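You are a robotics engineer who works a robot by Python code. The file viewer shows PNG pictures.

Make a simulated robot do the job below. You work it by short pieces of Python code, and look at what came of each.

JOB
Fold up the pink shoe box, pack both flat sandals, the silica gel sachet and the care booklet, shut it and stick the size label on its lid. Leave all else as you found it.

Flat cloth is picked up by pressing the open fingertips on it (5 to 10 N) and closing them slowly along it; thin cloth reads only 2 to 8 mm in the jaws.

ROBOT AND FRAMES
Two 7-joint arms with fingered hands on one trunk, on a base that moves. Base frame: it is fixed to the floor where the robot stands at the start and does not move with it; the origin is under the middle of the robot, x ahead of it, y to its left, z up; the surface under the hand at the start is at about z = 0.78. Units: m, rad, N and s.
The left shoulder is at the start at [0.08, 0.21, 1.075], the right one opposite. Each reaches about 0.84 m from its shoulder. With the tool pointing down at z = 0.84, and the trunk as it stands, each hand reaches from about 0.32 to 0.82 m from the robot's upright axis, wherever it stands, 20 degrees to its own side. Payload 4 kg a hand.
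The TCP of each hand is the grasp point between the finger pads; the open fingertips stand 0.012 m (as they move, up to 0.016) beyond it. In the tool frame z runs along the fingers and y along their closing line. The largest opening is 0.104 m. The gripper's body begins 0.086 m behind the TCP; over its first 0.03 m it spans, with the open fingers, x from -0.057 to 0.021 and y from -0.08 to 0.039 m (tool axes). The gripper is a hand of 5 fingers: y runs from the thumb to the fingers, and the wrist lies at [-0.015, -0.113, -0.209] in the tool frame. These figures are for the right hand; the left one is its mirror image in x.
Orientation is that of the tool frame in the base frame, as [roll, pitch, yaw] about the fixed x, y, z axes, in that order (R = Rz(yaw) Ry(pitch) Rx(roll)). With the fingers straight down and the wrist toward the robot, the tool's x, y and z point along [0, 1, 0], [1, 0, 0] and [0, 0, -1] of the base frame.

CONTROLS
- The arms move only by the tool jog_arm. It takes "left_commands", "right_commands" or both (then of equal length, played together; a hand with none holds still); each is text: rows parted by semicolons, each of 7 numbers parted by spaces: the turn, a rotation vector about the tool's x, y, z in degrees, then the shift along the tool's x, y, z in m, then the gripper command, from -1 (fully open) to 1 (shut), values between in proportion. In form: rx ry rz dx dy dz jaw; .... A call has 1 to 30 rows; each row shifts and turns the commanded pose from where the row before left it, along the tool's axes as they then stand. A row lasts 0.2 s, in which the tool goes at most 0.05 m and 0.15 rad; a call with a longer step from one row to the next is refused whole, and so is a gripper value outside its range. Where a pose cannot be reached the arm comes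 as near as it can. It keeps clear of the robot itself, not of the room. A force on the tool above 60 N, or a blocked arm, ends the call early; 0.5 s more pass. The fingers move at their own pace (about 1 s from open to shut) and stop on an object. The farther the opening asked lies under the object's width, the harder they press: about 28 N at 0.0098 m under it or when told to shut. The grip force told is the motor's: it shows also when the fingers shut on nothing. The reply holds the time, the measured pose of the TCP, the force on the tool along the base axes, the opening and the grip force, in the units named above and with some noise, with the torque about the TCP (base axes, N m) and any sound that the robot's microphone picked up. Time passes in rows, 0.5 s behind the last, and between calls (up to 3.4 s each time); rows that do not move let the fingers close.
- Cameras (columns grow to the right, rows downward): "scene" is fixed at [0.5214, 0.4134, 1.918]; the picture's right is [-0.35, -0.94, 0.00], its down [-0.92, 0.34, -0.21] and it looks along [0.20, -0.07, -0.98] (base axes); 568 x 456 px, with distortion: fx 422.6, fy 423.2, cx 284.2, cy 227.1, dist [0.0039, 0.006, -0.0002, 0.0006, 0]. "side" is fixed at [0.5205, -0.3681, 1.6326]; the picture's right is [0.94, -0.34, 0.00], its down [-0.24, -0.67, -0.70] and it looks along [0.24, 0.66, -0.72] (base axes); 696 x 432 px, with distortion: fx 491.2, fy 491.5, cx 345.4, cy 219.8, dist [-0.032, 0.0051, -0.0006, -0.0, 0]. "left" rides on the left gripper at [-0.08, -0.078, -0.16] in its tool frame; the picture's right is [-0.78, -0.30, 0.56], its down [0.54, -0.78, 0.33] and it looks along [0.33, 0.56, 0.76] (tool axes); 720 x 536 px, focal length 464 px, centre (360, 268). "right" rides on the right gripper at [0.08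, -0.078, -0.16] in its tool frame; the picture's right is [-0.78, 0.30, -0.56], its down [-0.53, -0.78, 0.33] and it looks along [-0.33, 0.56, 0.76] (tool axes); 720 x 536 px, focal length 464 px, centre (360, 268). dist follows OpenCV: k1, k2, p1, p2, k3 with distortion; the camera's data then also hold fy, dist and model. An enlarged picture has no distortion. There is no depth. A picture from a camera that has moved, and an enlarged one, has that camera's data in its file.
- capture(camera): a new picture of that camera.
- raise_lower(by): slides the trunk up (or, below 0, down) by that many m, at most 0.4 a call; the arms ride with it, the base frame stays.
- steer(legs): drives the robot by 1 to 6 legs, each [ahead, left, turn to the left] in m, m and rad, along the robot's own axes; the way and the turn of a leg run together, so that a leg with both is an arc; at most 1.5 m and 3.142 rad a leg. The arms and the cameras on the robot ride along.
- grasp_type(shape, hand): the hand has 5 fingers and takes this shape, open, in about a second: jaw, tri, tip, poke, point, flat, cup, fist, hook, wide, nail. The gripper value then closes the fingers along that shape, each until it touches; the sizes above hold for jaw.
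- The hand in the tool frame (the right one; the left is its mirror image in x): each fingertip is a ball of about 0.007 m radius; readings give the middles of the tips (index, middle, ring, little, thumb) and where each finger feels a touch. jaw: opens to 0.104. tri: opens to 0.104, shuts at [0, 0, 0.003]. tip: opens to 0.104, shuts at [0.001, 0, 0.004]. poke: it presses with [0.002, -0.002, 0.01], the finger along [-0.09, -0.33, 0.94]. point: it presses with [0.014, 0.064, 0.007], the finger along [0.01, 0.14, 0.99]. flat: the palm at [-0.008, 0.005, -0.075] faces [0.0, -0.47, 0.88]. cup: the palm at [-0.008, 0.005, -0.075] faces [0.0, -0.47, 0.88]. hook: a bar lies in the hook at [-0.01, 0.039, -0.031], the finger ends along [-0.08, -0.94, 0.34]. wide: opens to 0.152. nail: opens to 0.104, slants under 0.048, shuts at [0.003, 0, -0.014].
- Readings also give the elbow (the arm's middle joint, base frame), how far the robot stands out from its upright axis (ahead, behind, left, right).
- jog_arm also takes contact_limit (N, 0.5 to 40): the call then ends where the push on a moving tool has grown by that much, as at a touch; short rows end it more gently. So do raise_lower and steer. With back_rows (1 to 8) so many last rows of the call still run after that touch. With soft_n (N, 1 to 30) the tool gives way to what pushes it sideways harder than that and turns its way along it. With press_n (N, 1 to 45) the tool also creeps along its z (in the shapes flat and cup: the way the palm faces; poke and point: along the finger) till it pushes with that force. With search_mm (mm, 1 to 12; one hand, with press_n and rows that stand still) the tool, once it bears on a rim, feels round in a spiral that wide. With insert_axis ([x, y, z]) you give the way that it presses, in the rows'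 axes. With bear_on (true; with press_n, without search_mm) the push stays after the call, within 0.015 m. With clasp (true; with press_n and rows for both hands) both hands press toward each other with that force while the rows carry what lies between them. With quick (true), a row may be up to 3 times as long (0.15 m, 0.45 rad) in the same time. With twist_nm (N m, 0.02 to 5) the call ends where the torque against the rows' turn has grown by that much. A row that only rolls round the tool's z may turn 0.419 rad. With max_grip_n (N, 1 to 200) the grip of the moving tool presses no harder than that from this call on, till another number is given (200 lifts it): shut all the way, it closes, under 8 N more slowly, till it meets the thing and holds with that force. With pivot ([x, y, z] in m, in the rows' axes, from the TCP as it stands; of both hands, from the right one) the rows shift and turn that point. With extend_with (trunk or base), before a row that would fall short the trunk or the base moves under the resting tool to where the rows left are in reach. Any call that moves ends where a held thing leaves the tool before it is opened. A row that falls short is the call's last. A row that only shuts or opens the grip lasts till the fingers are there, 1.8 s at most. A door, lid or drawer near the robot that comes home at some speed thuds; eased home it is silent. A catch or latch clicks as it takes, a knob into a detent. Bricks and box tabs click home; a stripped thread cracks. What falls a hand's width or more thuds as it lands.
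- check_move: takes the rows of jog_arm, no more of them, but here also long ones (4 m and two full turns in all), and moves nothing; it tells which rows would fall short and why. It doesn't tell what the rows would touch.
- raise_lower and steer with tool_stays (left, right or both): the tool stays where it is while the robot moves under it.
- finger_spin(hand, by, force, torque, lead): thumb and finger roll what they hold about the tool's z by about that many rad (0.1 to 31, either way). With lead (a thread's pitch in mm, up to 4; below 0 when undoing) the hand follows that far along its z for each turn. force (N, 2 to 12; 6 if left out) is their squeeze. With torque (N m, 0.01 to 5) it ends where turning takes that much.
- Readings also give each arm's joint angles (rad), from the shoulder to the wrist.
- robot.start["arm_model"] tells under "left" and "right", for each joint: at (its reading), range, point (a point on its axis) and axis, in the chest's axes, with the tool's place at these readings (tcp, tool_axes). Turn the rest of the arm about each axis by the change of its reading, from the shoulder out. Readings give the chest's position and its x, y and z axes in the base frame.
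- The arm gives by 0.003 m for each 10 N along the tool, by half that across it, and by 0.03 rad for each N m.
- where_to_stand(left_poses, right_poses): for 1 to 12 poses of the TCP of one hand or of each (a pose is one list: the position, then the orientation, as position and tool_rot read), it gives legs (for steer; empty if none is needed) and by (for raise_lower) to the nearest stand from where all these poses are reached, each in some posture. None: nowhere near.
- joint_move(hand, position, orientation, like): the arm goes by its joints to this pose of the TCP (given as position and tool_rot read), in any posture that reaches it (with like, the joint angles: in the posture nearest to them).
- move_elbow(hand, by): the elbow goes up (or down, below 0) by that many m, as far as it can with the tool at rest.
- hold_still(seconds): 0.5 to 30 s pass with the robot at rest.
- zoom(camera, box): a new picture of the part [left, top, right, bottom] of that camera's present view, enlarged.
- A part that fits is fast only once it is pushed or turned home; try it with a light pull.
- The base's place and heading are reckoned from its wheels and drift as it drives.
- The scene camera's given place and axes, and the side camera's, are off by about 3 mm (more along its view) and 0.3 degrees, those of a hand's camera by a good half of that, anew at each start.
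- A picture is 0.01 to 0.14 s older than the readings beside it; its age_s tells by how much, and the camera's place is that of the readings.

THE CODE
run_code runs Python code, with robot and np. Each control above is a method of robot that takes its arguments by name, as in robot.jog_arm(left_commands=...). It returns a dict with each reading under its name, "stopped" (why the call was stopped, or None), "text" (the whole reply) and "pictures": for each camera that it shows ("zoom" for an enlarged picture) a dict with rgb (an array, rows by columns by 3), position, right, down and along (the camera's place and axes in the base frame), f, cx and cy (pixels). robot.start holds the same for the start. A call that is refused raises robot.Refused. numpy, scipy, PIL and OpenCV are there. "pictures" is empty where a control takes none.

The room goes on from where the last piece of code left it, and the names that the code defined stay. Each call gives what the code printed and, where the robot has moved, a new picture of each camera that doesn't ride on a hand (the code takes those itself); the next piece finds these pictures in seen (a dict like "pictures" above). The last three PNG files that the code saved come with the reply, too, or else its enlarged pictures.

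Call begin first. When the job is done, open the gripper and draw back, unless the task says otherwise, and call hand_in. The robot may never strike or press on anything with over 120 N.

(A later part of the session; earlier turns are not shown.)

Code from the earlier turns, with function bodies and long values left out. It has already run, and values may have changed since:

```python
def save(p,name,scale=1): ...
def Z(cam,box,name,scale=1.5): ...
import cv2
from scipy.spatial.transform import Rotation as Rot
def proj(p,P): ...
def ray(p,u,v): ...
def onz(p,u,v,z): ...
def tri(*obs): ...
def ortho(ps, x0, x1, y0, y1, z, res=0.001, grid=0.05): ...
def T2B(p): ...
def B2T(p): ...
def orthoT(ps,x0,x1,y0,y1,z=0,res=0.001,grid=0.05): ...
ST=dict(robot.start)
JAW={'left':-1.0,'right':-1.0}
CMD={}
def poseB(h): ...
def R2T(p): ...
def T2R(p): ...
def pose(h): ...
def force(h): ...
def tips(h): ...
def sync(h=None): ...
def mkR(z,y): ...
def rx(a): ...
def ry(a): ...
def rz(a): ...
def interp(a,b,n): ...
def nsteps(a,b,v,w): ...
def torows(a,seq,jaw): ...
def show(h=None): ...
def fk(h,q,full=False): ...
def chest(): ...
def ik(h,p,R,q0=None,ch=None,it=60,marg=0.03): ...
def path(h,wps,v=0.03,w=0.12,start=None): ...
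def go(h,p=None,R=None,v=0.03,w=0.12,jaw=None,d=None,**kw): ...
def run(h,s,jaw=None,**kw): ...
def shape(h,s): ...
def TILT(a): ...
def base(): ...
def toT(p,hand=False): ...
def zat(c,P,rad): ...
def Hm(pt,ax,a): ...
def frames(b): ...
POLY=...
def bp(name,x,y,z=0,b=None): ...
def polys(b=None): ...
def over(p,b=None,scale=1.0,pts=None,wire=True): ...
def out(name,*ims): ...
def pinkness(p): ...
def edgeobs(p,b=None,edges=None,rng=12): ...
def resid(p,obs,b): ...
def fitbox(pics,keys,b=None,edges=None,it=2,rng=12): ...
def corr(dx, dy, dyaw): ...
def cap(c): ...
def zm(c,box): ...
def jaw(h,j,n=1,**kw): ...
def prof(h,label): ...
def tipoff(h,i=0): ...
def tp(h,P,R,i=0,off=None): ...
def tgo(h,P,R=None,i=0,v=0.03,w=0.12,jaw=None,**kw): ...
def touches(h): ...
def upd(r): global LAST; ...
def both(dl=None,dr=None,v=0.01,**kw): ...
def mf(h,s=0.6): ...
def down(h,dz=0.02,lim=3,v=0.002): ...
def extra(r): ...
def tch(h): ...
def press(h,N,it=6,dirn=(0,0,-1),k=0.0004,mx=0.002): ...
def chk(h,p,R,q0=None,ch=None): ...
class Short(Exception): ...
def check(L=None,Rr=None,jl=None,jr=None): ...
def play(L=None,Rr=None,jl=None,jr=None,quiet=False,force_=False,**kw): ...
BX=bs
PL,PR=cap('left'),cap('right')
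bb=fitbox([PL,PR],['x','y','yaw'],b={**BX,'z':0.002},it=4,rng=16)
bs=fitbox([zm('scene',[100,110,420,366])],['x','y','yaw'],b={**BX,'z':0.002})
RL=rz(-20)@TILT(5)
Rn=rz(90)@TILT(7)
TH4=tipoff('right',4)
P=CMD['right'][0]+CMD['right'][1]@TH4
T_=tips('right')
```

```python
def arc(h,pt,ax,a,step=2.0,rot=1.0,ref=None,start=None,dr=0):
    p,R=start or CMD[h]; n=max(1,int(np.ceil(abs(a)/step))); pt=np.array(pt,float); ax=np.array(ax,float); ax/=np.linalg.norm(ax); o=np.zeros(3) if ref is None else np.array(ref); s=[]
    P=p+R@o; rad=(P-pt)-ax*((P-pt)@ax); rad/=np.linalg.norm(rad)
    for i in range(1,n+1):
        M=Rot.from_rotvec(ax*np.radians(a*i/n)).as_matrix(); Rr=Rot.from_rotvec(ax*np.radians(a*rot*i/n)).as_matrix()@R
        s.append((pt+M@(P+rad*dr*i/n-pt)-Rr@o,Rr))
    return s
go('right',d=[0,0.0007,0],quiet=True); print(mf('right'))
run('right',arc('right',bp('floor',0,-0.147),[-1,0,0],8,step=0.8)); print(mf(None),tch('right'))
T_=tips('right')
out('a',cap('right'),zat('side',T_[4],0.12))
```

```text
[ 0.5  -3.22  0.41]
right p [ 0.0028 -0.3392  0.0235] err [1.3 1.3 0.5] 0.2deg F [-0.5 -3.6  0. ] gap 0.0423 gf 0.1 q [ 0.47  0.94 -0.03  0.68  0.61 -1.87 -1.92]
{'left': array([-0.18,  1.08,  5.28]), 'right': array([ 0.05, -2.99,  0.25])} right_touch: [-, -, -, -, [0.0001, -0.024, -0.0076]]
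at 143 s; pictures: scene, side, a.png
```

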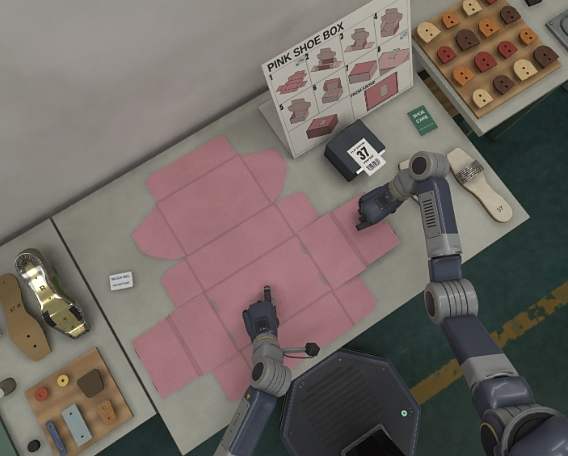

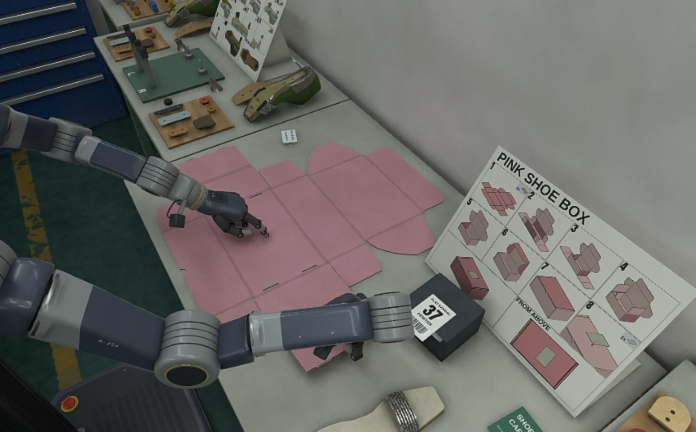

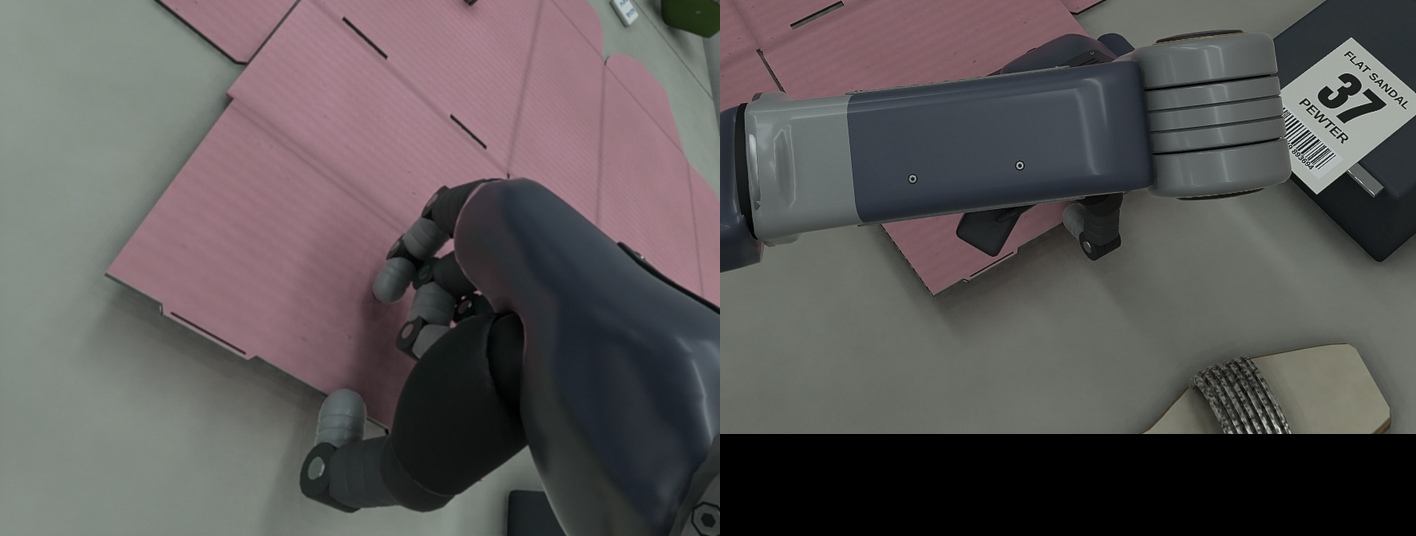

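```python
TH4=tipoff('right',4)
for a in (12,12,13):
    run('right',arc('right',bp('floor',0,-0.147),[-1,0,0],a,step=1.0,rot=0.4,ref=TH4),quiet=True); print(mf(None),tips('right')[4],tch('right'))
BX['sR']=45
out('a',over(cap('right')),over(zat('side',bp('sR',0,-0.25),0.16)))
```

```text
{'left': array([0.4 , 0.88, 5.58]), 'right': array([-0.05, -0.02, -0.09])} [-0.0014 -0.3553  0.0848] None
{'left': array([-0.16,  0.44,  5.43]), 'right': array([-0.08,  0.09,  0.2 ])} [-0.0017 -0.3343  0.127 ] None
{'left': array([-0.16,  0.61,  5.52]), 'right': array([-0.17, -0.22, -0.02])} [ 0.0008 -0.3001  0.165 ] None
at 154 s; pictures: scene, side, a.png
```

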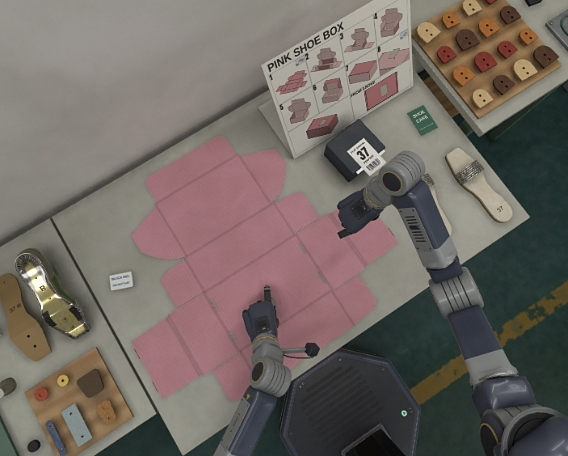

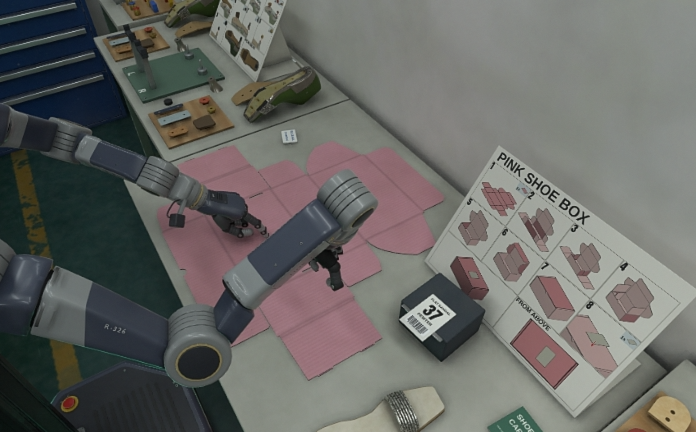

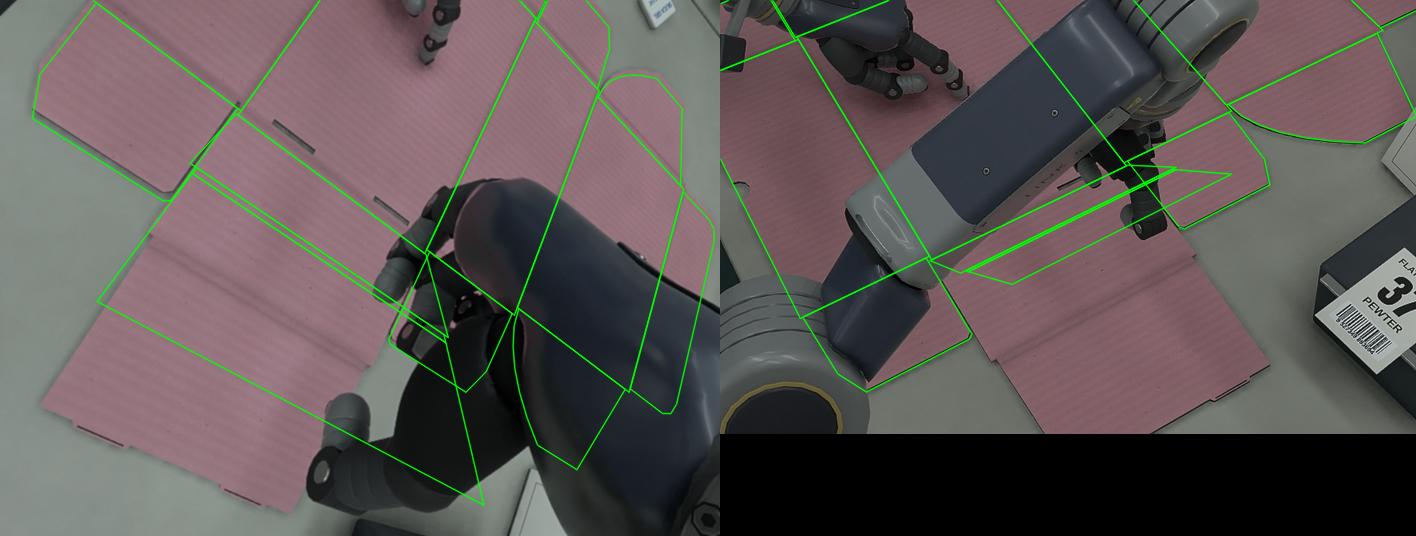

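```python
BX['sR']=0
def chain(pts,rs,st=0.008):
    o=[]
    for i in range(len(pts)-1):
        a,b=np.array(pts[i],float),np.array(pts[i+1],float); n=max(1,int(np.linalg.norm(b-a)/st))
        for t in np.linspace(0,1,n+1): o.append([*(a+(b-a)*t),rs[i]+(rs[i+1]-rs[i])*t])
    return o
def handmodel(sh,j=-1):
    # right hand, tool frame: dict part -> spheres (x,y,z,r)
    M={}; lerp=lambda a,b,t:np.array(a,float)*(1-t)+np.array(b,float)*t
    M['palm']=sum([chain([(x0,-0.05,-0.128),(x1,0.02,-0.085)],[0.021,0.014]) for x0,x1 in((0.0,0.008),(-0.015,-0.015),(-0.032,-0.042))],[])
    M['wrist']=chain([(-0.015,-0.068,-0.158),(-0.015,-0.113,-0.209),(-0.015,-0.155,-0.265)],[0.037,0.045,0.05],0.02)
    M['cam']=chain([(0.088,-0.085,-0.172),(0.02,-0.10,-0.2)],[0.024,0.01],0.015)
    XM=[0.011,-0.010,-0.028,-0.046]; MCP=[(x,0.032-0.003*i*(i>1),-0.085) for i,x in enumerate(XM)]
    cur=lambda i:[MCP[i],(XM[i],0.033-0.004*(i-1),-0.030-0.006*(i-1)),(XM[i],0.003,-0.031-0.007*(i-1)),(XM[i]*0.85,-0.005,-0.047-0.007*(i-1))]
    t=(j+1)/1.85
    if sh=='jaw':
        F=[[MCP[0],lerp((0.009,0.048,-0.037),(0.009,0.032,-0.034),t),lerp((0.007,0.057,-0.012),(0.007,0.023,-0.010),t),lerp((0.006,0.059,0.003),(0.006,0.011,0.004),t)],
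           [MCP[1],lerp((-0.01,0.064,-0.041),(-0.01,0.042,-0.030),t),lerp((-0.01,0.066,-0.012),(-0.01,0.024,-0.008),t),lerp((-0.011,0.059,0.004),(-0.011,0.011,0.004),t)],
           [MCP[2],lerp((-0.028,0.056,-0.041),(-0.028,0.035,-0.034),t),lerp((-0.028,0.062,-0.015),(-0.028,0.022,-0.012),t),lerp((-0.028,0.059,0),(-0.027,0.012,0),t)],
           [MCP[3],lerp((-0.045,0.042,-0.052),(-0.045,0.025,-0.047),t),lerp((-0.044,0.052,-0.033),(-0.044,0.018,-0.027),t),lerp((-0.043,0.057,-0.019),(-0.043,0.012,-0.012),t)]]
        Th=[lerp((0.003,-0.045,-0.054),(0.003,-0.034,-0.051),t),lerp((0,-0.0566,-0.02),(0,-0.023,-0.017),t),lerp((0,-0.059,0.002),(0,-0.012,0.003),t)]
    elif sh=='nail':
        g=0.027-(j-0.25)*0.026
        F=[[MCP[0],(0.006,g+0.030,-0.041),(0.003,g+0.018,-0.019),(0.001,g,-0.014)]]+[cur(i) for i in(1,2,3)]
        Th=[(0.003,-0.045+(0.027-g)*0.5,-0.054),(0,-g-0.024,-0.021),(0.001,-g,-0.015)]
    elif sh=='point':
        F=[[MCP[0],(0.012,0.048,-0.038),(0.013,0.058,-0.013),(0.0137,0.062,0)]]+[cur(i) for i in(1,2,3)]
        Th=[(0.014,-0.014,-0.061),(0.018,0.021,-0.036),(0.019,0.034,-0.027)]
    elif sh=='poke':
        F=[[MCP[0],(0.006,0.021,-0.035),(0.003,0.011,-0.010),(0.002,0.002,0.003)]]+[cur(i) for i in(1,2,3)]
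        Th=[(0.008,-0.046,-0.054),(0.008,-0.017,-0.026),(0.007,-0.003,-0.04)]
    for i,n in enumerate(['index','middle','ring','little']): M[n]=chain(F[i],[0.011,0.0095,0.0085,0.0072])
    M['thumb']=chain([(0.005,-0.025,-0.10)]+Th,[0.017,0.013,0.009,0.0075])
    return {k:np.array(v) for k,v in M.items()}
def spheres(h,ps=None,sh=None,j=None):
    p,R=ps or CMD[h]; M=handmodel(sh or ST[h+'_shape'],JAW[h] if j is None else j); o={}
    for k,S in M.items():
        X=S[:,:3]*([-1,1,1] if h=='left' else 1); o[k]=np.c_[p+X@R.T,S[:,3]]
    return o
def pdist(P2,poly):
    poly=np.array(poly); d=np.full(len(P2),1e9); sg=[]
    for i in range(len(poly)):
        a,b=poly[i],poly[(i+1)%len(poly)]; t=np.clip((P2-a)@(b-a)/((b-a)@(b-a)),0,1); d=np.minimum(d,np.linalg.norm(P2-a-t[:,None]*(b-a),axis=1)); e=b-a; sg.append(e[0]*(P2-a)[:,1]-e[1]*(P2-a)[:,0])
    sg=np.array(sg); ins=(sg>=-1e-9).all(0)|(sg<=1e-9).all(0); d[ins]=0; return d
def clear(S,b=None,other=None,thr=0.008):
    F=frames(b or BX); res={}
    for k,X in S.items():
        for n,M in F.items():
            L=(X[:,:3]-M[:3,3])@M[:3,:3]; d=(np.hypot(pdist(L[:,:2],POLY[n]),L[:,2])-X[:,3]-0.001).min()
            if d<thr: res[k+'/'+n]=d
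        m=X[:,0]>-0.226-X[:,3]
        if m.any():
            d=(np.hypot(np.maximum(0,-0.226-X[m,0]),np.maximum(X[m,2],0))-X[m,3]).min()
            if d<thr: res[k+'/table']=d
        for k2,Y in (other or {}).items():
            d=(np.linalg.norm(X[:,None,:3]-Y[None,:,:3],axis=2)-X[:,None,3]-Y[None,:,3]).min()
            if d<thr+0.012: res[k+'/other.'+k2]=d
    return {k:int(round(v*1000)) for k,v in res.items()}
def drawS(im,p,S,col=(0,255,255),scale=1):
    for X in S.values():
        for s in X[::2]:
            d=(s[:3]-p['position'])@p['along']
            if d>0.03: cv2.circle(im,tuple((proj(p,s[:3])*scale).astype(int).tolist()),int(p['f']*s[3]/d*scale),col,1,cv2.LINE_AA)
    return im
ims=[]
for c,h in(('side','left'),('scene','left'),('scene','right')):
    p,R=pose(h); z=zat(c,p+R@[0,-0.03,-0.1],0.15); ims.append(drawS(z['rgb'].copy(),z,spheres(h,pose(h))))
out('a',*ims); print(clear(spheres('left')))
```

```text
{'index/floor': -5, 'index/table': -3}
at 154 s; pictures: a.png
```

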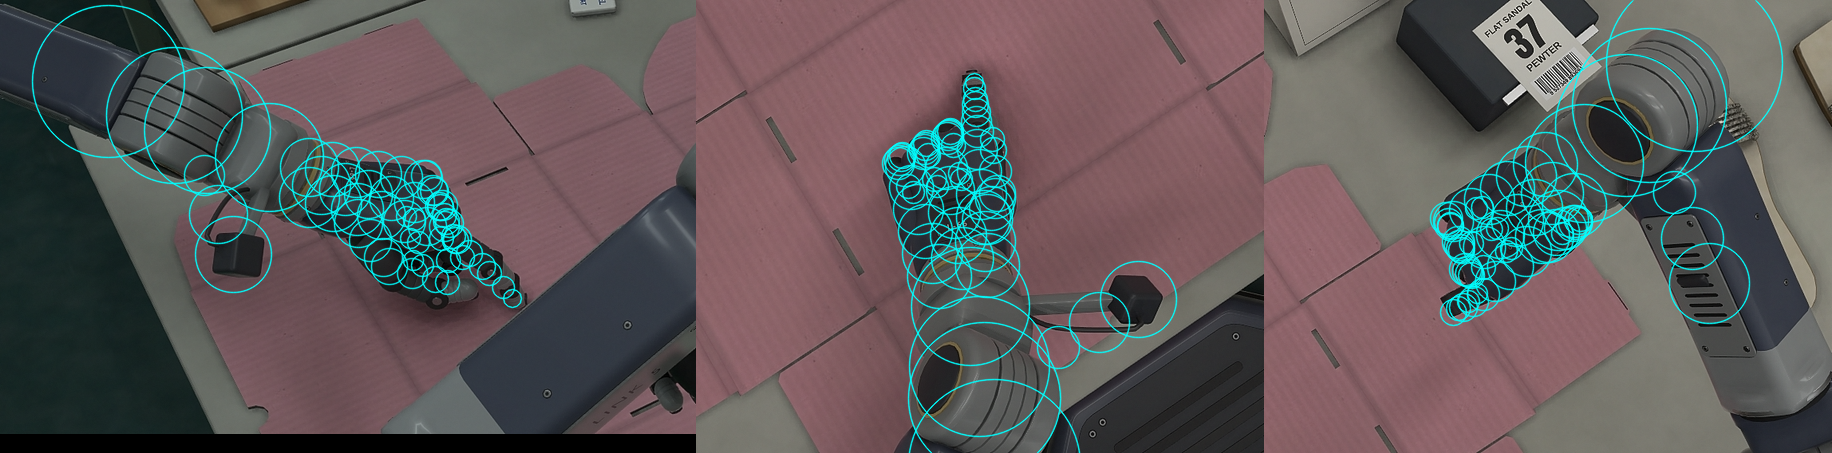

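```python
go('left',d=[0,0,0.04],quiet=True)
RL=rz(-75)@TILT(0); Rn=TILT(4)
TH4=np.array([0.001,-0.029,-0.015]); IP=np.array([0.0137,0.062,0.0]); IPL=IP*[-1,1,1]
hold=tp('left',[0.05,0.03,0.009],RL,off=IPL)
def wallpt(name,a,r,y,off=0.008):
    b={**BX,name:a}
    return bp('F',-0.0895-r,y,-off,b)
for a in (0,40,60,90,110,125):
    ps=tp('right',wallpt('F',a,0.092,-0.05),Rn,off=TH4) if a>40 else tp('right',bp('F',-0.197,-0.05,0,{**BX,'F':a})+[-0.0045,0,0.0066],Rn,off=TH4)
    print(a,clear(spheres('right',ps),{**BX,'F':a},spheres('left',hold)),clear(spheres('left',hold),{**BX,'F':a})); chk('right',*ps)
chk('left',*hold)
play(L=path('left',[(hold[0]+[0,0,0.04],RL),(hold[0]+[0,0,0.005],RL)]),Rr=path('right',[tp('right',[-0.15,-0.2,0.15],rz(30)@Rn,off=TH4),tp('right',[-0.213,-0.05,0.08],Rn,off=TH4),tp('right',[-0.213,-0.05,0.015],Rn,off=TH4)]))
```

```text
0 {'index/F': 1, 'index/table': 3, 'thumb/F': -1, 'thumb/table': 0} {'index/floor': 0, 'index/table': 2}
right ik [ 0.27 -0.28 -0.86  1.99 -0.57 -1.17  0.55] err 0.000 0.0
40 {'thumb/F': -1} {'index/floor': 0, 'index/table': 2}
right ik [ 0.01  0.04 -0.71  2.08 -0.42 -1.53  0.59] err 0.000 0.0
60 {'thumb/F': -1} {'index/floor': 0, 'index/table': 2}
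right ik [-0.04  0.14 -0.61  1.99 -0.34 -1.52  0.58] err 0.000 0.0
90 {'thumb/F': -1} {'index/floor': 0, 'index/table': 2}
right ik [-0.09  0.3  -0.51  1.88 -0.25 -1.54  0.55] err 0.000 0.0
110 {'thumb/F': -1} {'index/floor': 0, 'index/table': 2}
right ik [-0.09  0.38 -0.48  1.77 -0.2  -1.5   0.53] err 0.000 0.0
125 {'thumb/F': -1} {'index/floor': 0, 'index/table': 2}
right ik [-0.08  0.42 -0.46  1.68 -0.18 -1.44  0.53] err 0.000 0.0
left ik [ 0.47  1.04 -1.27  0.91  1.54 -1.1  -1.08] err 0.000 0.0
left p [0.0489 0.0917 0.014 ] err [ 1.7 -1.7  0. ] 0.2deg F [-1.3  0.3  0.1] gap 0.0 gf 0.1 q [ 0.49  1.13 -1.44  0.93  1.7  -1.03 -1.05]
right p [-0.1817 -0.0481  0.0027] err [1.4 2.9 0.6] 0.2deg F [0.6 0.2 0.1] gap 0.0415 gf 0.0 q [ 0.33 -0.33 -0.91  2.02 -0.6  -1.17  0.51]
at 160 s; pictures: scene, side
```

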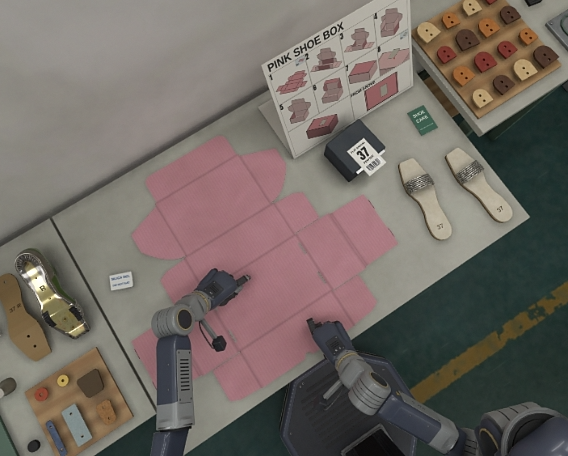

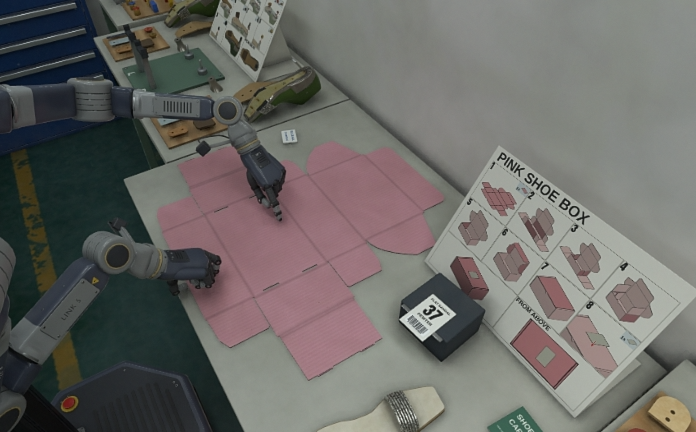

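```python
press('left',8,it=12)
Rn=TILT(6); run('right',path('right',[tp('right',[-0.213,-0.05,0.011],Rn,off=TH4)]),quiet=True)
press('right',2.5,it=12,k=0.0005,mx=0.0012)
def seat(h,dirn,N=3,step=0.0015,mx=14):
    dirn=np.array(dirn,float)
    for i in range(mx):
        go(h,d=dirn*step,quiet=True); F=mf(h,0.5)
        if -F@dirn>N-0.7: break
    print(i,F,tips(h)[[0,4]].round(4).tolist(),tch(h))
seat('right',[1,0,0])
def lift(h,pt,ax,total,ref,N=3,da=5,rot=0.0,k=0.0003):
    pt=np.array(pt,float); ax=np.array(ax,float); dr=0; a=0
    while a<total-1e-6:
        run(h,arc(h,pt,ax,da,step=1.25,rot=rot,ref=ref,dr=dr),quiet=True); a+=da
        P=CMD[h][0]+CMD[h][1]@ref; rad=P-pt; rad-=ax*(rad@ax); r=np.linalg.norm(rad); rad/=r; tan=np.cross(ax,rad)
        F=mf(h,0.5); dr=np.clip((F@rad-N)*k,-0.001,0.001); print(a,'r %.4f Fr %.1f Ft %.1f'%(r,F@rad,F@tan),tch(h))
        if tch(h) is None and F@rad<0.6: print('lost'); return False
    return True
ok=lift('right',bp('floor',-0.0895,0),[0,1,0],35,TH4)
BX['F']=35
out('a',over(cap('right')),over(zat('side',bp('F',-0.15,-0.05),0.14)))
```

```text
left press 6.8 [0.0504 0.0266 0.0069] left_touch: [[-0.0153, 0.065, 0.0046], -, -, -, -]
right press 2.5 [-0.1561 -0.0475  0.0135] right_touch: [-, -, -, -, [-0.0013, -0.0311, -0.0067]]
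2 [-2.9   0.21  5.19] [[-0.1527, -0.049, 0.0135], [-0.2089, -0.049, 0.0089]] right_touch: [-, -, -, -, [-0.0013, -0.0296, -0.0064]]
5 r 0.1167 Fr -0.2 Ft 0.1 None
lost
at 177 s; pictures: scene, side, a.png
```

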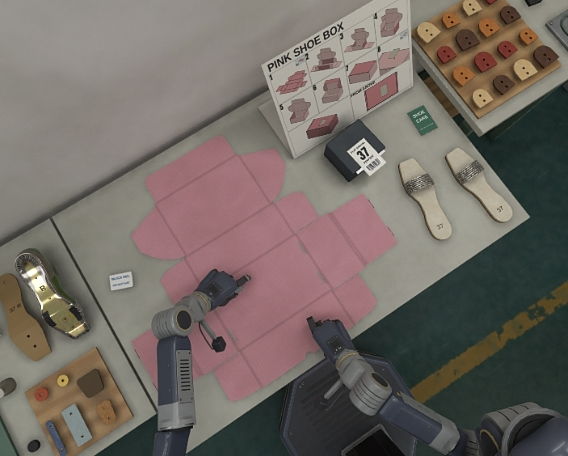

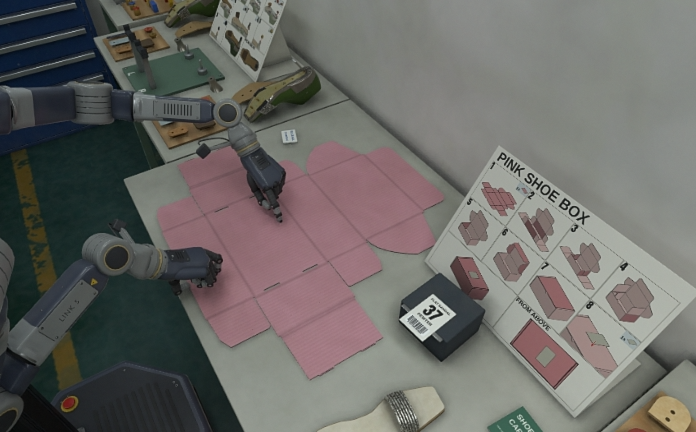

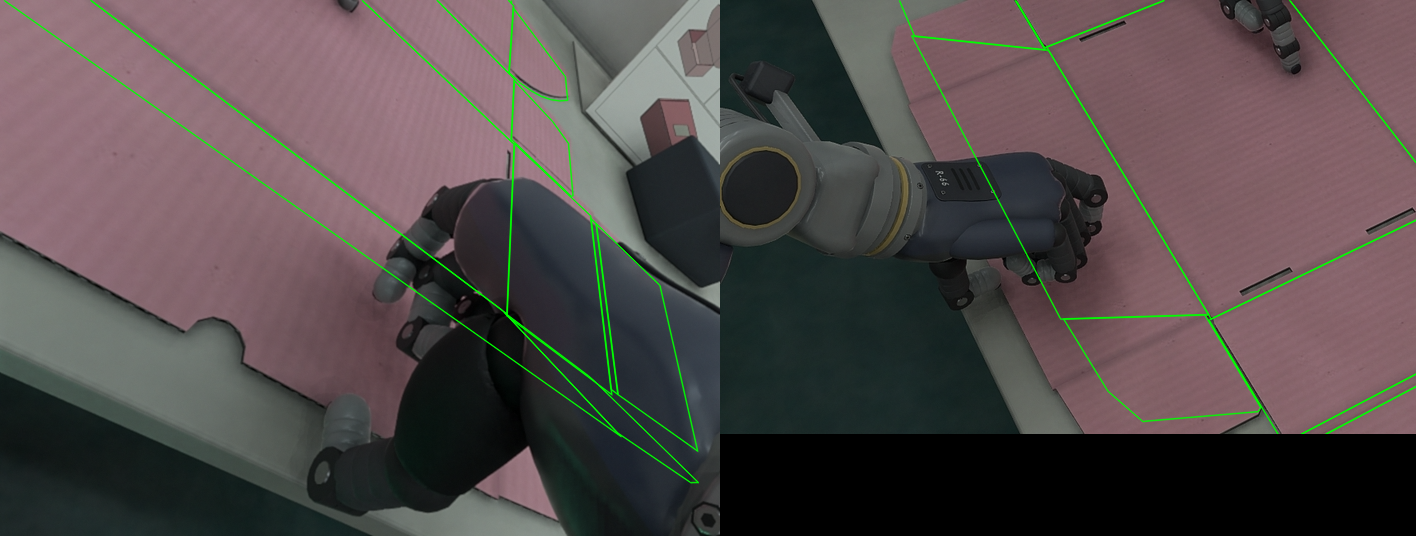

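```python
import re,ast
def touch(h):
    t=tch(h)
    if t is None: return [None]*5
    return ast.literal_eval(re.sub(r'-(?=[,\]])','None',t.split(': ')[1]))
def seat(h,dirn,N=3.5,step=0.0012,mx=16,Nz=1.5):
    dirn=np.array(dirn,float); dz=0
    for i in range(mx):
        go(h,d=dirn*step+[0,0,dz],quiet=True); F=mf(h,0.5); dz=np.clip((F[2]-Nz)*0.0002,-0.0004,0.0005)
        if -F@dirn>N-0.5 and -F@dirn>0.8*F[2]+1.5: break
    print(i,F,tips(h)[[0,4]].round(4).tolist(),tch(h))
BX['F']=0
run('right',path('right',[tp('right',[-0.211,-0.05,0.014],Rn,off=TH4),tp('right',[-0.210,-0.05,0.009],Rn,off=TH4)]),quiet=True)
press('right',2,it=12,k=0.0005,mx=0.001)
seat('right',[1,0,0])
ok=lift('right',bp('floor',-0.0895,0),[0,1,0],35,TH4,N=3.5)
BX['F']=35 if ok else 0
out('a',over(cap('right')),over(zat('side',bp('F',-0.15,-0.05),0.14)))
```

```text
right press 2.6 [-0.1524 -0.0483  0.0128] right_touch: [-, -, -, -, [-0.0017, -0.029, -0.0083]]
2 [-4.31 -0.76  1.35] [[-0.1516, -0.0505, 0.0133], [-0.2078, -0.0498, 0.0089]] right_touch: [-, -, -, -, [-0.0003, -0.0261, -0.0083]]
5 r 0.1148 Fr 3.1 Ft -1.6 right_touch: [-, -, -, -, [-0.0006, -0.0225, -0.0071]]
10 r 0.1146 Fr 0.3 Ft -0.0 None
lost
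at 193 s; pictures: scene, side, a.png
```

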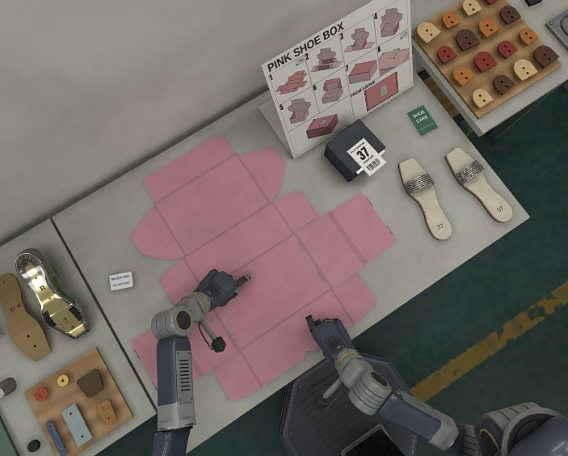

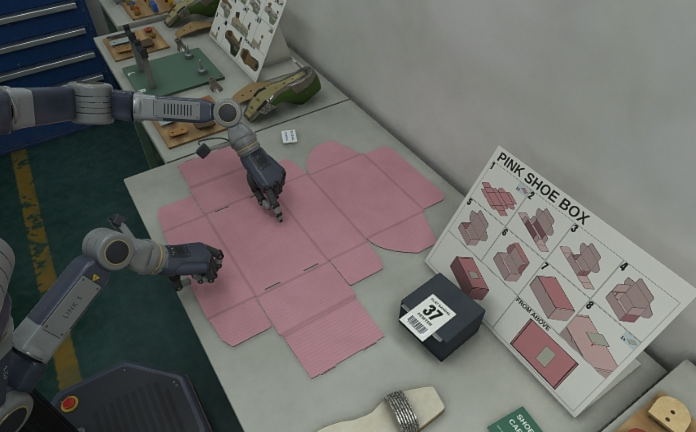

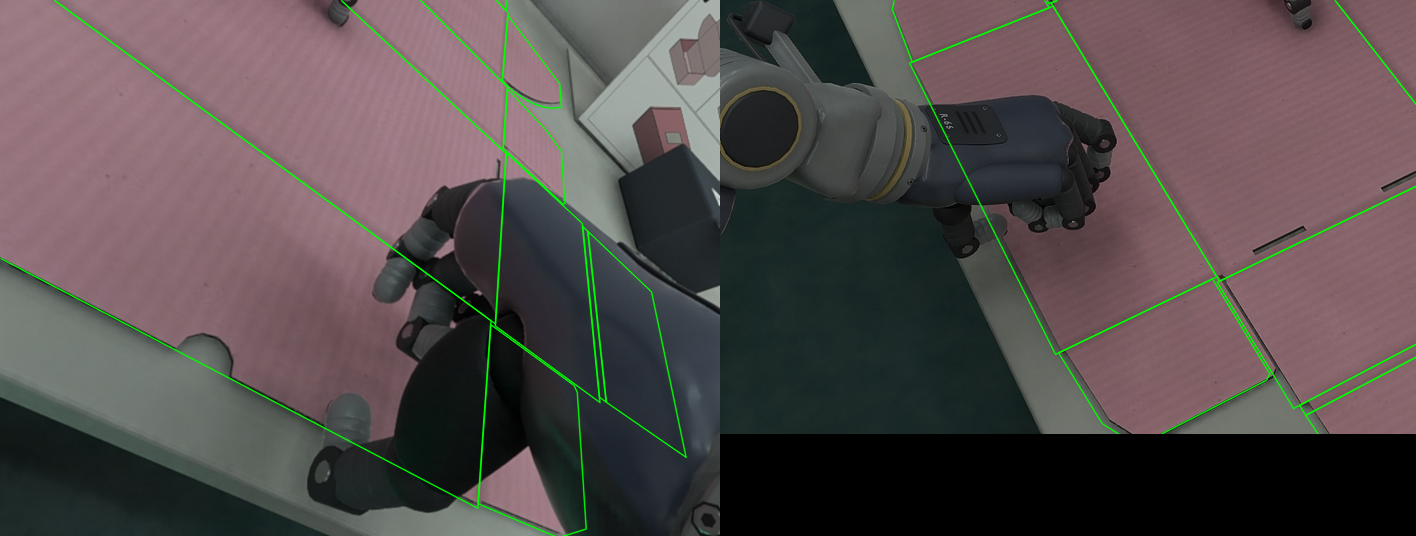

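```python
go('right',d=[-0.02,0,0.12],quiet=True); go('right',[-0.12,-0.16,0.16],TILT(0),quiet=True); mf(None)
P1=cap('right'); P2=zm('side',[140,130,460,400]); P3=zm('scene',[100,130,420,410])
bb=fitbox([P1,P2,P3],['x','y','yaw','F','sR','iR'],b={**BX,'z':0.002},it=3)
out('a',over(P1,bb),over(P2,bb))
```

```text
fit {'x': 0.0001, 'y': 0.0014, 'yaw': 0.4551, 'F': -0.1337, 'sR': -0.0263, 'iR': -0.9851} n 536 mad 0.47
at 196 s; pictures: scene, side, a.png
```

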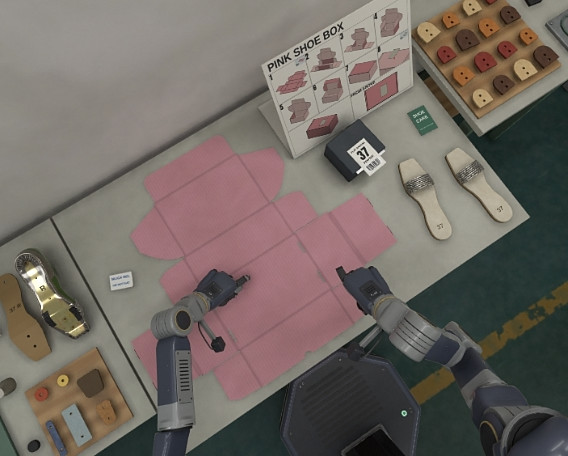

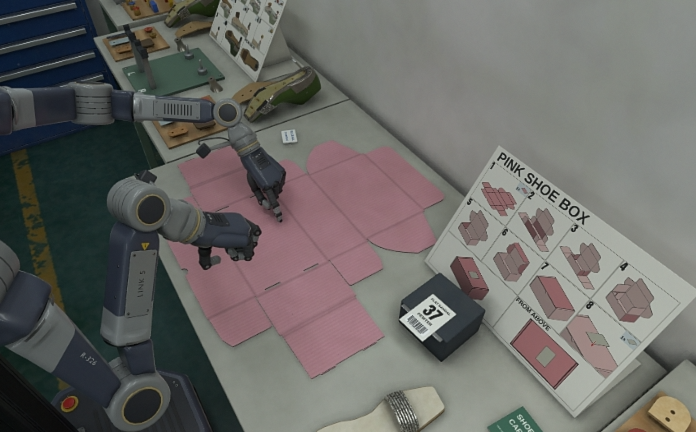

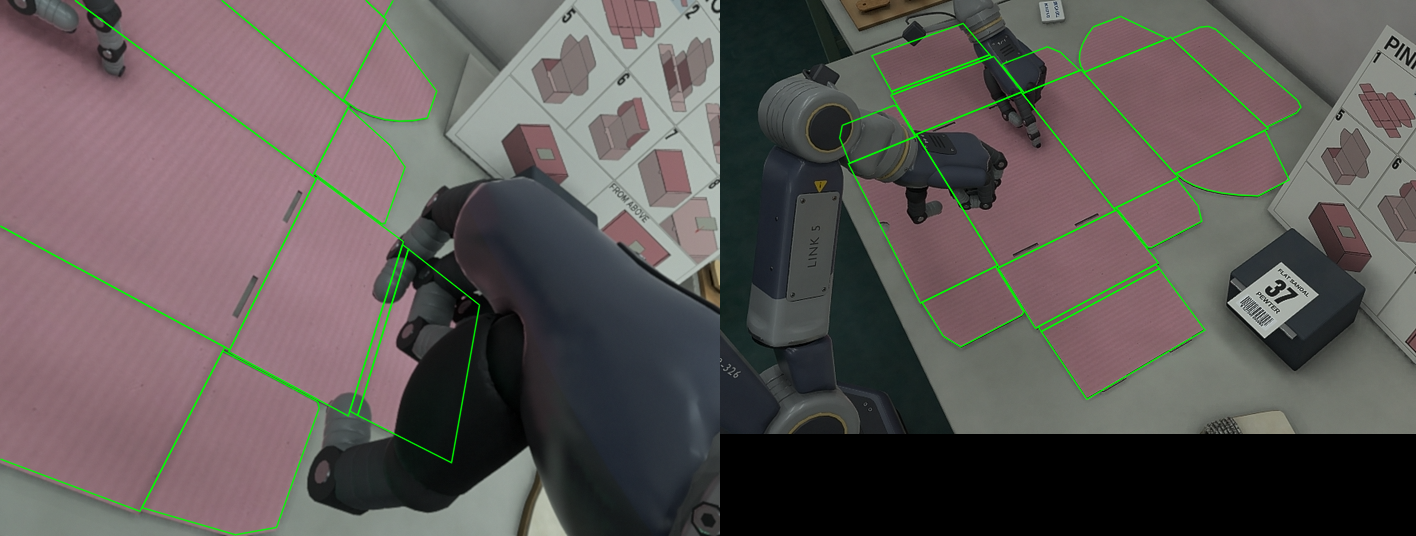

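```python
BX.update(x=0.0001,y=0.0012,yaw=0.45)
go('left',d=[0,0,0.07],quiet=True); go('left',[-0.02,0.2,0.1],TILT(0),quiet=True); shape('left','nail'); jaw('left',0.2)
IN=np.array([0.001,0.0276,-0.014]); MIR=np.array([-1,1,1])
Rp=TILT(-6)
pl=bp('iL',0.085,0.30)+[0.014,0,0]; pr=bp('iR',0.085,-0.30)+[0.014,0,0]; print(pl,pr)
play(L=path('left',[tp('left',[*pl[:2],0.08],Rp,off=IN*MIR),tp('left',[*pl[:2],0.015],Rp,off=IN*MIR)]),Rr=path('right',[tp('right',[*pr[:2],0.12],Rp,off=IN),tp('right',[*pr[:2],0.015],Rp,off=IN)]))
press('left',2,it=12,k=0.0005,mx=0.0012); press('right',2,it=12,k=0.0005,mx=0.0012)
both([-0.025,0,0],[-0.025,0,0],v=0.003,quiet=True); print(mf(None),tch('left'),tch('right'))
bb=fitbox([cap('scene'),cap('side')],['x','y','yaw'],b={**BX,'x':-0.012},it=3)
```

```text
[0.0967 0.3019 0.001 ] [ 0.1015 -0.2981  0.001 ]
left p [0.0692 0.3007 0.0054] err [ 1.4 -2.1  1.4] 0.2deg F [ 0.1  0.1 -0.3] gap 0.0419 gf 0.1 q [ 0.88  1.16 -1.61  1.17  0.98 -0.88  0.44]
right p [ 0.0739 -0.2976  0.0028] err [ 1.4  1.5 -1.2] 0.2deg F [-0.7  0.9 -0.5] gap 0.0413 gf 0.1 q [ 0.56  0.71 -0.62  1.15  0.39 -1.2   0.  ]
left press 2.1 [0.099  0.301  0.0071] left_touch: [[-0.0036, 0.0244, -0.0057], -, -, -, -]
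right press 2.2 [ 0.1011 -0.2979  0.0076] right_touch: [[0.0047, 0.0242, -0.0071], -, -, -, -]
{'left': array([1.17, 0.18, 2.8 ]), 'right': array([ 1.02, -0.32,  2.54])} left_touch: [[-0.0038, 0.0238, -0.0059], -, -, -, -] right_touch: [[0.0045, 0.0239, -0.0081], -, -, -, -]
fit {'x': -0.0119, 'y': 0.0021, 'yaw': 0.4933} n 368 mad 0.68
at 230 s; pictures: scene, side
```

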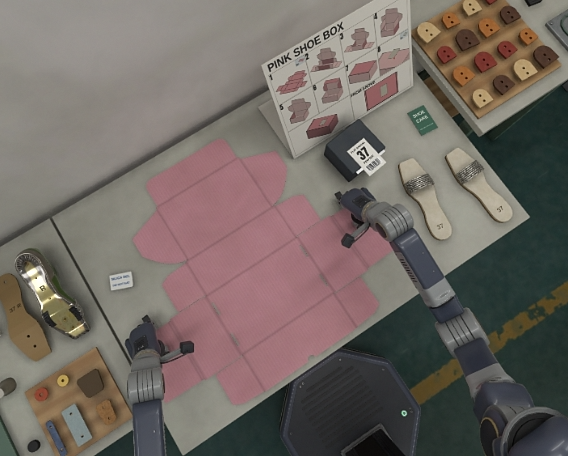

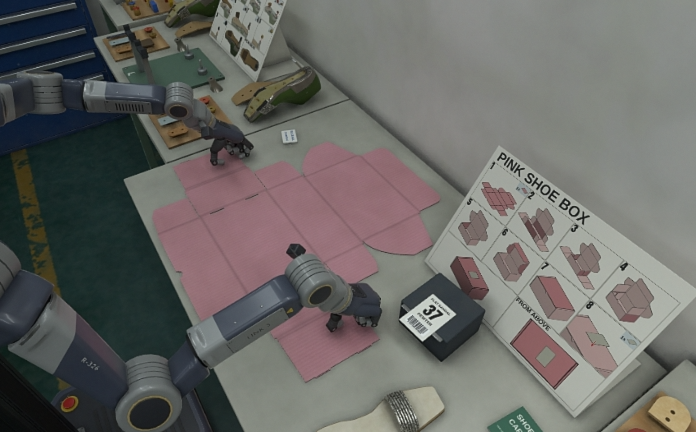

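```python
both([-0.053,0,0],[-0.053,0,0],v=0.004,quiet=True); print(mf(None),tch('left'),tch('right'))
both([0.004,0,0],[0.004,0,0],quiet=True); both([0,0,0.06],[0,0,0.06],v=0.02,quiet=True)
play(L=path('left',[([-0.03,0.2,0.17],TILT(0))]),Rr=path('right',[([-0.03,-0.2,0.17],TILT(0))]),quiet=True)
def drive(dx,dy=0,dyaw=0,**kw):
    x,y,hd=base(); c,s=np.cos(hd),np.sin(hd)
    r=upd(robot.steer(legs=[[c*dx+s*dy,-s*dx+c*dy,dyaw]],**kw)); extra(r); sync(); print('base',np.round(base(),4),r['stopped'])
drive(-0.11); mf(None)
def recal(b0,keys=('x','y','yaw'),apply=True,edges=None):
    bs=fitbox([zm('scene',[90,130,440,440])],list(keys),b={**b0,'z':0.002},it=4,edges=edges)
    PL,PR=cap('left'),cap('right'); bh=fitbox([PL,PR],['x','y','yaw'],b=bs,it=4,rng=16,edges=edges)
    out('a',over(PL,bh),over(PR,bh))
    if apply:
        dyaw=bh['yaw']-bs['yaw']; t=np.array([bh['x'],bh['y'],0])-rz(dyaw)@np.array([bs['x'],bs['y'],0]); print('corr',t,dyaw); corr(t[0],t[1],dyaw)
    return {**bs,'z':0.001}
BX=recal({**BX,'x':-0.065})
```

```text
{'left': array([1.04, 0.64, 1.31]), 'right': array([ 1.39, -0.03,  3.47])} left_touch: [[-0.0034, 0.0239, -0.008], -, -, -, -] right_touch: [[0.0036, 0.0256, -0.007], -, -, -, -]
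base [-0.6456 -0.0027 -0.0106] None
fit {'x': -0.0656, 'y': 0.0024, 'yaw': 0.5423} n 197 mad 0.44
fit {'x': -0.0662, 'y': 0.0012, 'yaw': 0.6484} n 99 mad 0.50
corr [-0.0006 -0.001   0.    ] 0.10605312097626396
at 240 s; pictures: scene, side, a.png
```

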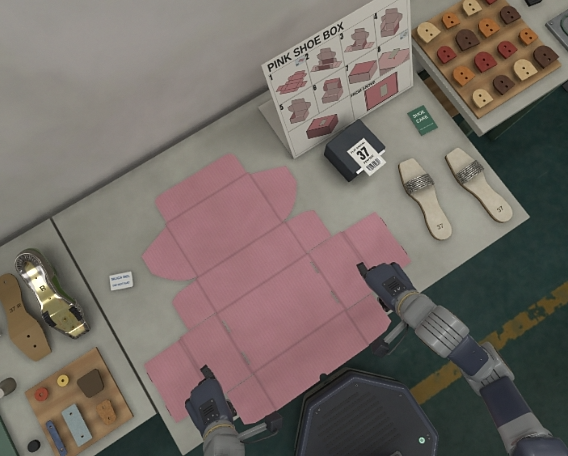

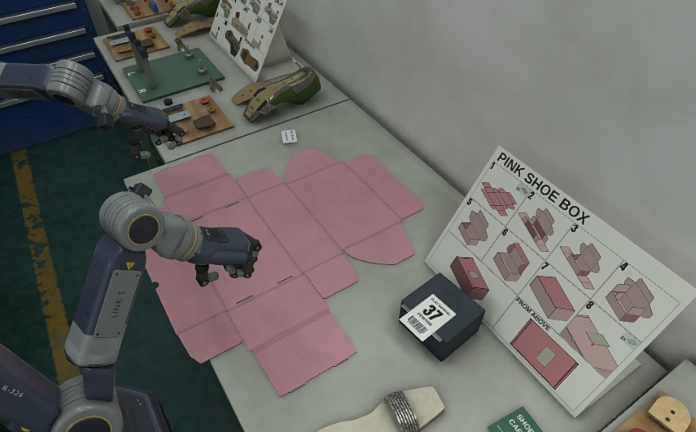

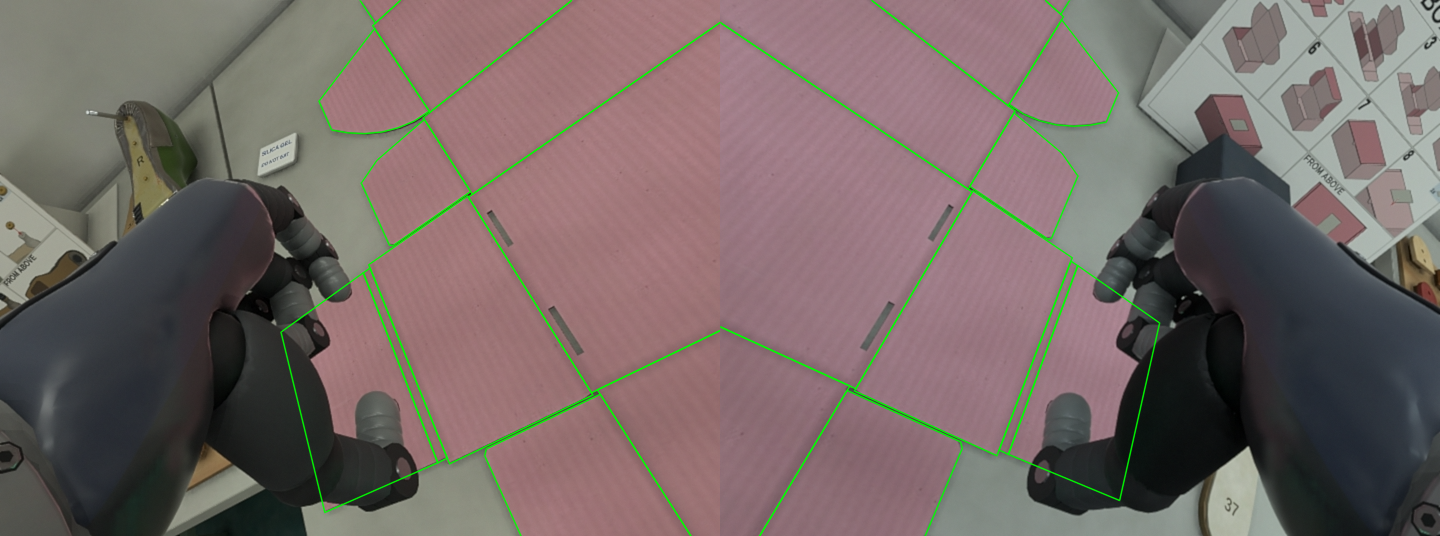

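```python
shape('left','poke'); PK=np.array([0.002,0.001,0.003])
RL=rz(-80)@TILT(5); hold=tp('left',bp('floor',0.015,0.055,0.010),RL,off=PK*MIR)
def fpose(a,r=0.093,off=0.0085,y=-0.05): return tp('right',wallpt('F',a,r,y,off),TILT(np.interp(a,[0,30,90,130],[38,30,12,20])),off=TH4)
for a in (0,10,30,60,90,110,125):
    ps=fpose(a); b={**BX,'F':a}
    print(a,clear(spheres('right',ps),b,spheres('left',hold)),clear(spheres('left',hold),b)); chk('right',*ps)
chk('left',*hold)
pre=fpose(0,0.125,0.013); print(clear(spheres('right',pre)))
print(check(Rr=path('right',[(pre[0]+[0,0,0.1],pre[1]),pre,fpose(0,off=0.013)]+[fpose(a) for a in range(0,126,15)])),check(L=path('left',[hold])))
```

```text
0 {'thumb/F': 0} {'index/floor': 2, 'index/table': 4}
right ik [ 0.9  -0.79 -0.79  1.72 -0.79  0.14  0.2 ] err 0.000 0.0
10 {'thumb/F': 0} {'index/floor': 2, 'index/table': 4}
right ik [ 0.85 -0.77 -0.84  1.79 -1.06 -0.01  0.49] err 0.000 0.0
30 {'thumb/F': -1} {'index/floor': 2, 'index/table': 4}
right ik [ 0.49 -0.42 -0.92  1.9  -0.95 -0.58  0.68] err 0.000 0.0
60 {'thumb/F': -1} {'index/floor': 2, 'index/table': 4}
right ik [ 0.38  0.04 -1.01  1.94 -0.57 -1.13  0.66] err 0.000 0.0
90 {'thumb/F': -1} {'index/floor': 2, 'index/table': 4}
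right ik [ 0.2   0.39 -0.85  1.8  -0.23 -1.38  0.67] err 0.000 0.0
110 {'thumb/F': -1} {'index/floor': 2, 'index/table': 4}
right ik [ 0.2   0.43 -0.84  1.71 -0.25 -1.26  0.7 ] err 0.000 0.0
125 {'thumb/F': 0} {'index/floor': 2, 'index/table': 4}
right ik [ 0.2   0.44 -0.84  1.63 -0.29 -1.16  0.74] err 0.000 0.0
left ik [ 0.35  1.03 -1.16  0.78  1.61 -1.13 -1.24] err 0.000 0.0
{}
True True
at 242 s; pictures: scene, side
```

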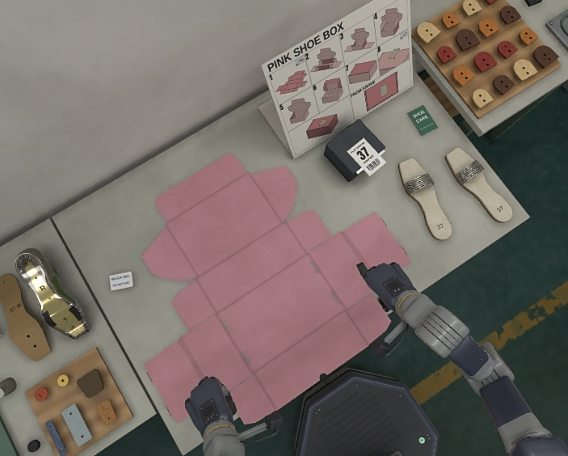

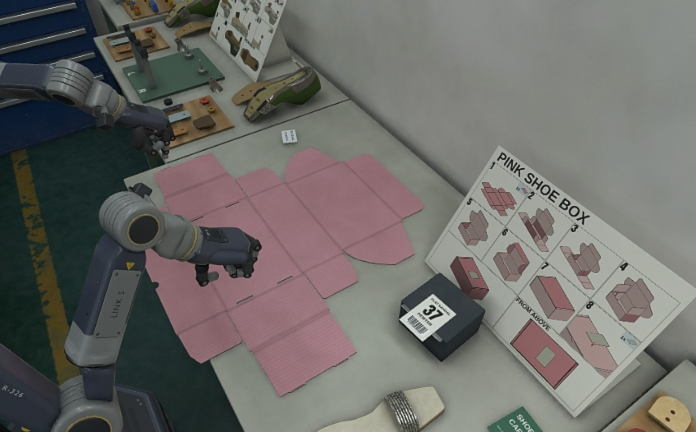

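```python
play(L=path('left',[(hold[0]+[0,0,0.07],RL),(hold[0]+[0,0,0.004],RL)]),Rr=path('right',[(pre[0]+[0,0,0.1],pre[1]),pre]))
press('left',10,it=12)
run('right',path('right',[fpose(0,off=0.014)],v=0.008))
def Fm(h,name,a):
    F=mf(h,0.6); n=frames({**BX,name:a})[name][:3,2]; return F,-F@n
prev=0
for a in (4,8,12,16,20,30,45,60,75,90):
    run('right',[fpose(x) for x in np.linspace(prev,a,int((a-prev)/2)+1)[1:]],quiet=True); prev=a
    F,n=Fm('right','F',a); print(a,F,'Fn %.2f'%n,tch('right'),np.round(force('left'),1))
    if abs(n)>8: break
BX['F']=a
out('a',over(cap('right')),over(zat('side',bp('F',-0.15,-0.05),0.17)))
```

```text
left p [-0.0504  0.0611  0.0193] err [-1.   1.9  1.4] 0.2deg F [-0.1  1.1  0. ] gap 0.0 gf 0.0 q [ 0.39  1.1  -1.33  0.8   1.76 -1.07 -1.23]
right p [-0.2486 -0.0499 -0.0035] err [-1.1  0.7  2.5] 0.1deg F [ 0.6 -1.   0.1] gap 0.0416 gf 0.0 q [ 0.03 -0.49 -0.58  1.76 -1.7  -0.53  1.57]
left press 9.1 [-0.0513  0.0587  0.0102] left_touch: [[-0.0047, 0.0028, 0.0112], -, -, -, -]
right p [-0.2164 -0.0499 -0.0059] err [-0.9  0.5  1.1] 0.3deg F [0.3 0.5 0.2] gap 0.0416 gf 0.0 q [ 0.12 -0.39 -0.63  1.7  -1.58 -0.5   1.47]
4 [ 0.06 -0.51 -1.4 ] Fn 1.39 right_touch: [-, -, -, -, [0.0013, -0.0232, -0.02]] [-2.2  3.8 10.4]
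8 [ 0.48 -0.18 -2.67] Fn 2.58 right_touch: [-, -, -, -, [0.0017, -0.0237, -0.02]] [-1.3  2.   9.7]
12 [ 0.67 -1.   -3.54] Fn 3.33 right_touch: [-, -, -, -, [0.0027, -0.0238, -0.0186]] [-1.7  2.1  9.2]
16 [ 0.08 -1.54 -3.18] Fn 3.04 right_touch: [-, -, -, -, [0.0049, -0.0248, -0.0196]] [-1.7  1.5 10.6]
20 [-0.18 -1.41 -3.9 ] Fn 3.73 right_touch: [-, -, -, -, [0.0031, -0.0252, -0.0195]] [-1.7  4.3 11.9]
30 [-0.88 -2.2  -4.32] Fn 4.19 right_touch: [-, -, -, -, [0.0043, -0.024, -0.0185]] [-2.3  5.4 12.2]
45 [-1.32 -1.43 -3.79] Fn 3.62 right_touch: [-, -, -, -, [0.0042, -0.024, -0.0168]] [-0.7  4.1 12.8]
60 [-2.1  -1.53 -3.3 ] Fn 3.48 right_touch: [-, -, -, -, [0.0032, -0.023, -0.0169]] [ 1.1  3.7 10.9]
75 [-2.61 -0.8  -2.36] Fn 3.14 right_touch: [-, -, -, -, [0.0035, -0.0228, -0.0148]] [2.4 1.5 9.1]
90 [-2.78 -0.27 -1.61] Fn 2.78 right_touch: [-, -, -, -, [0.0031, -0.0229, -0.0119]] [3.4 1.5 8.2]
at 272 s; pictures: scene, side, a.png
```

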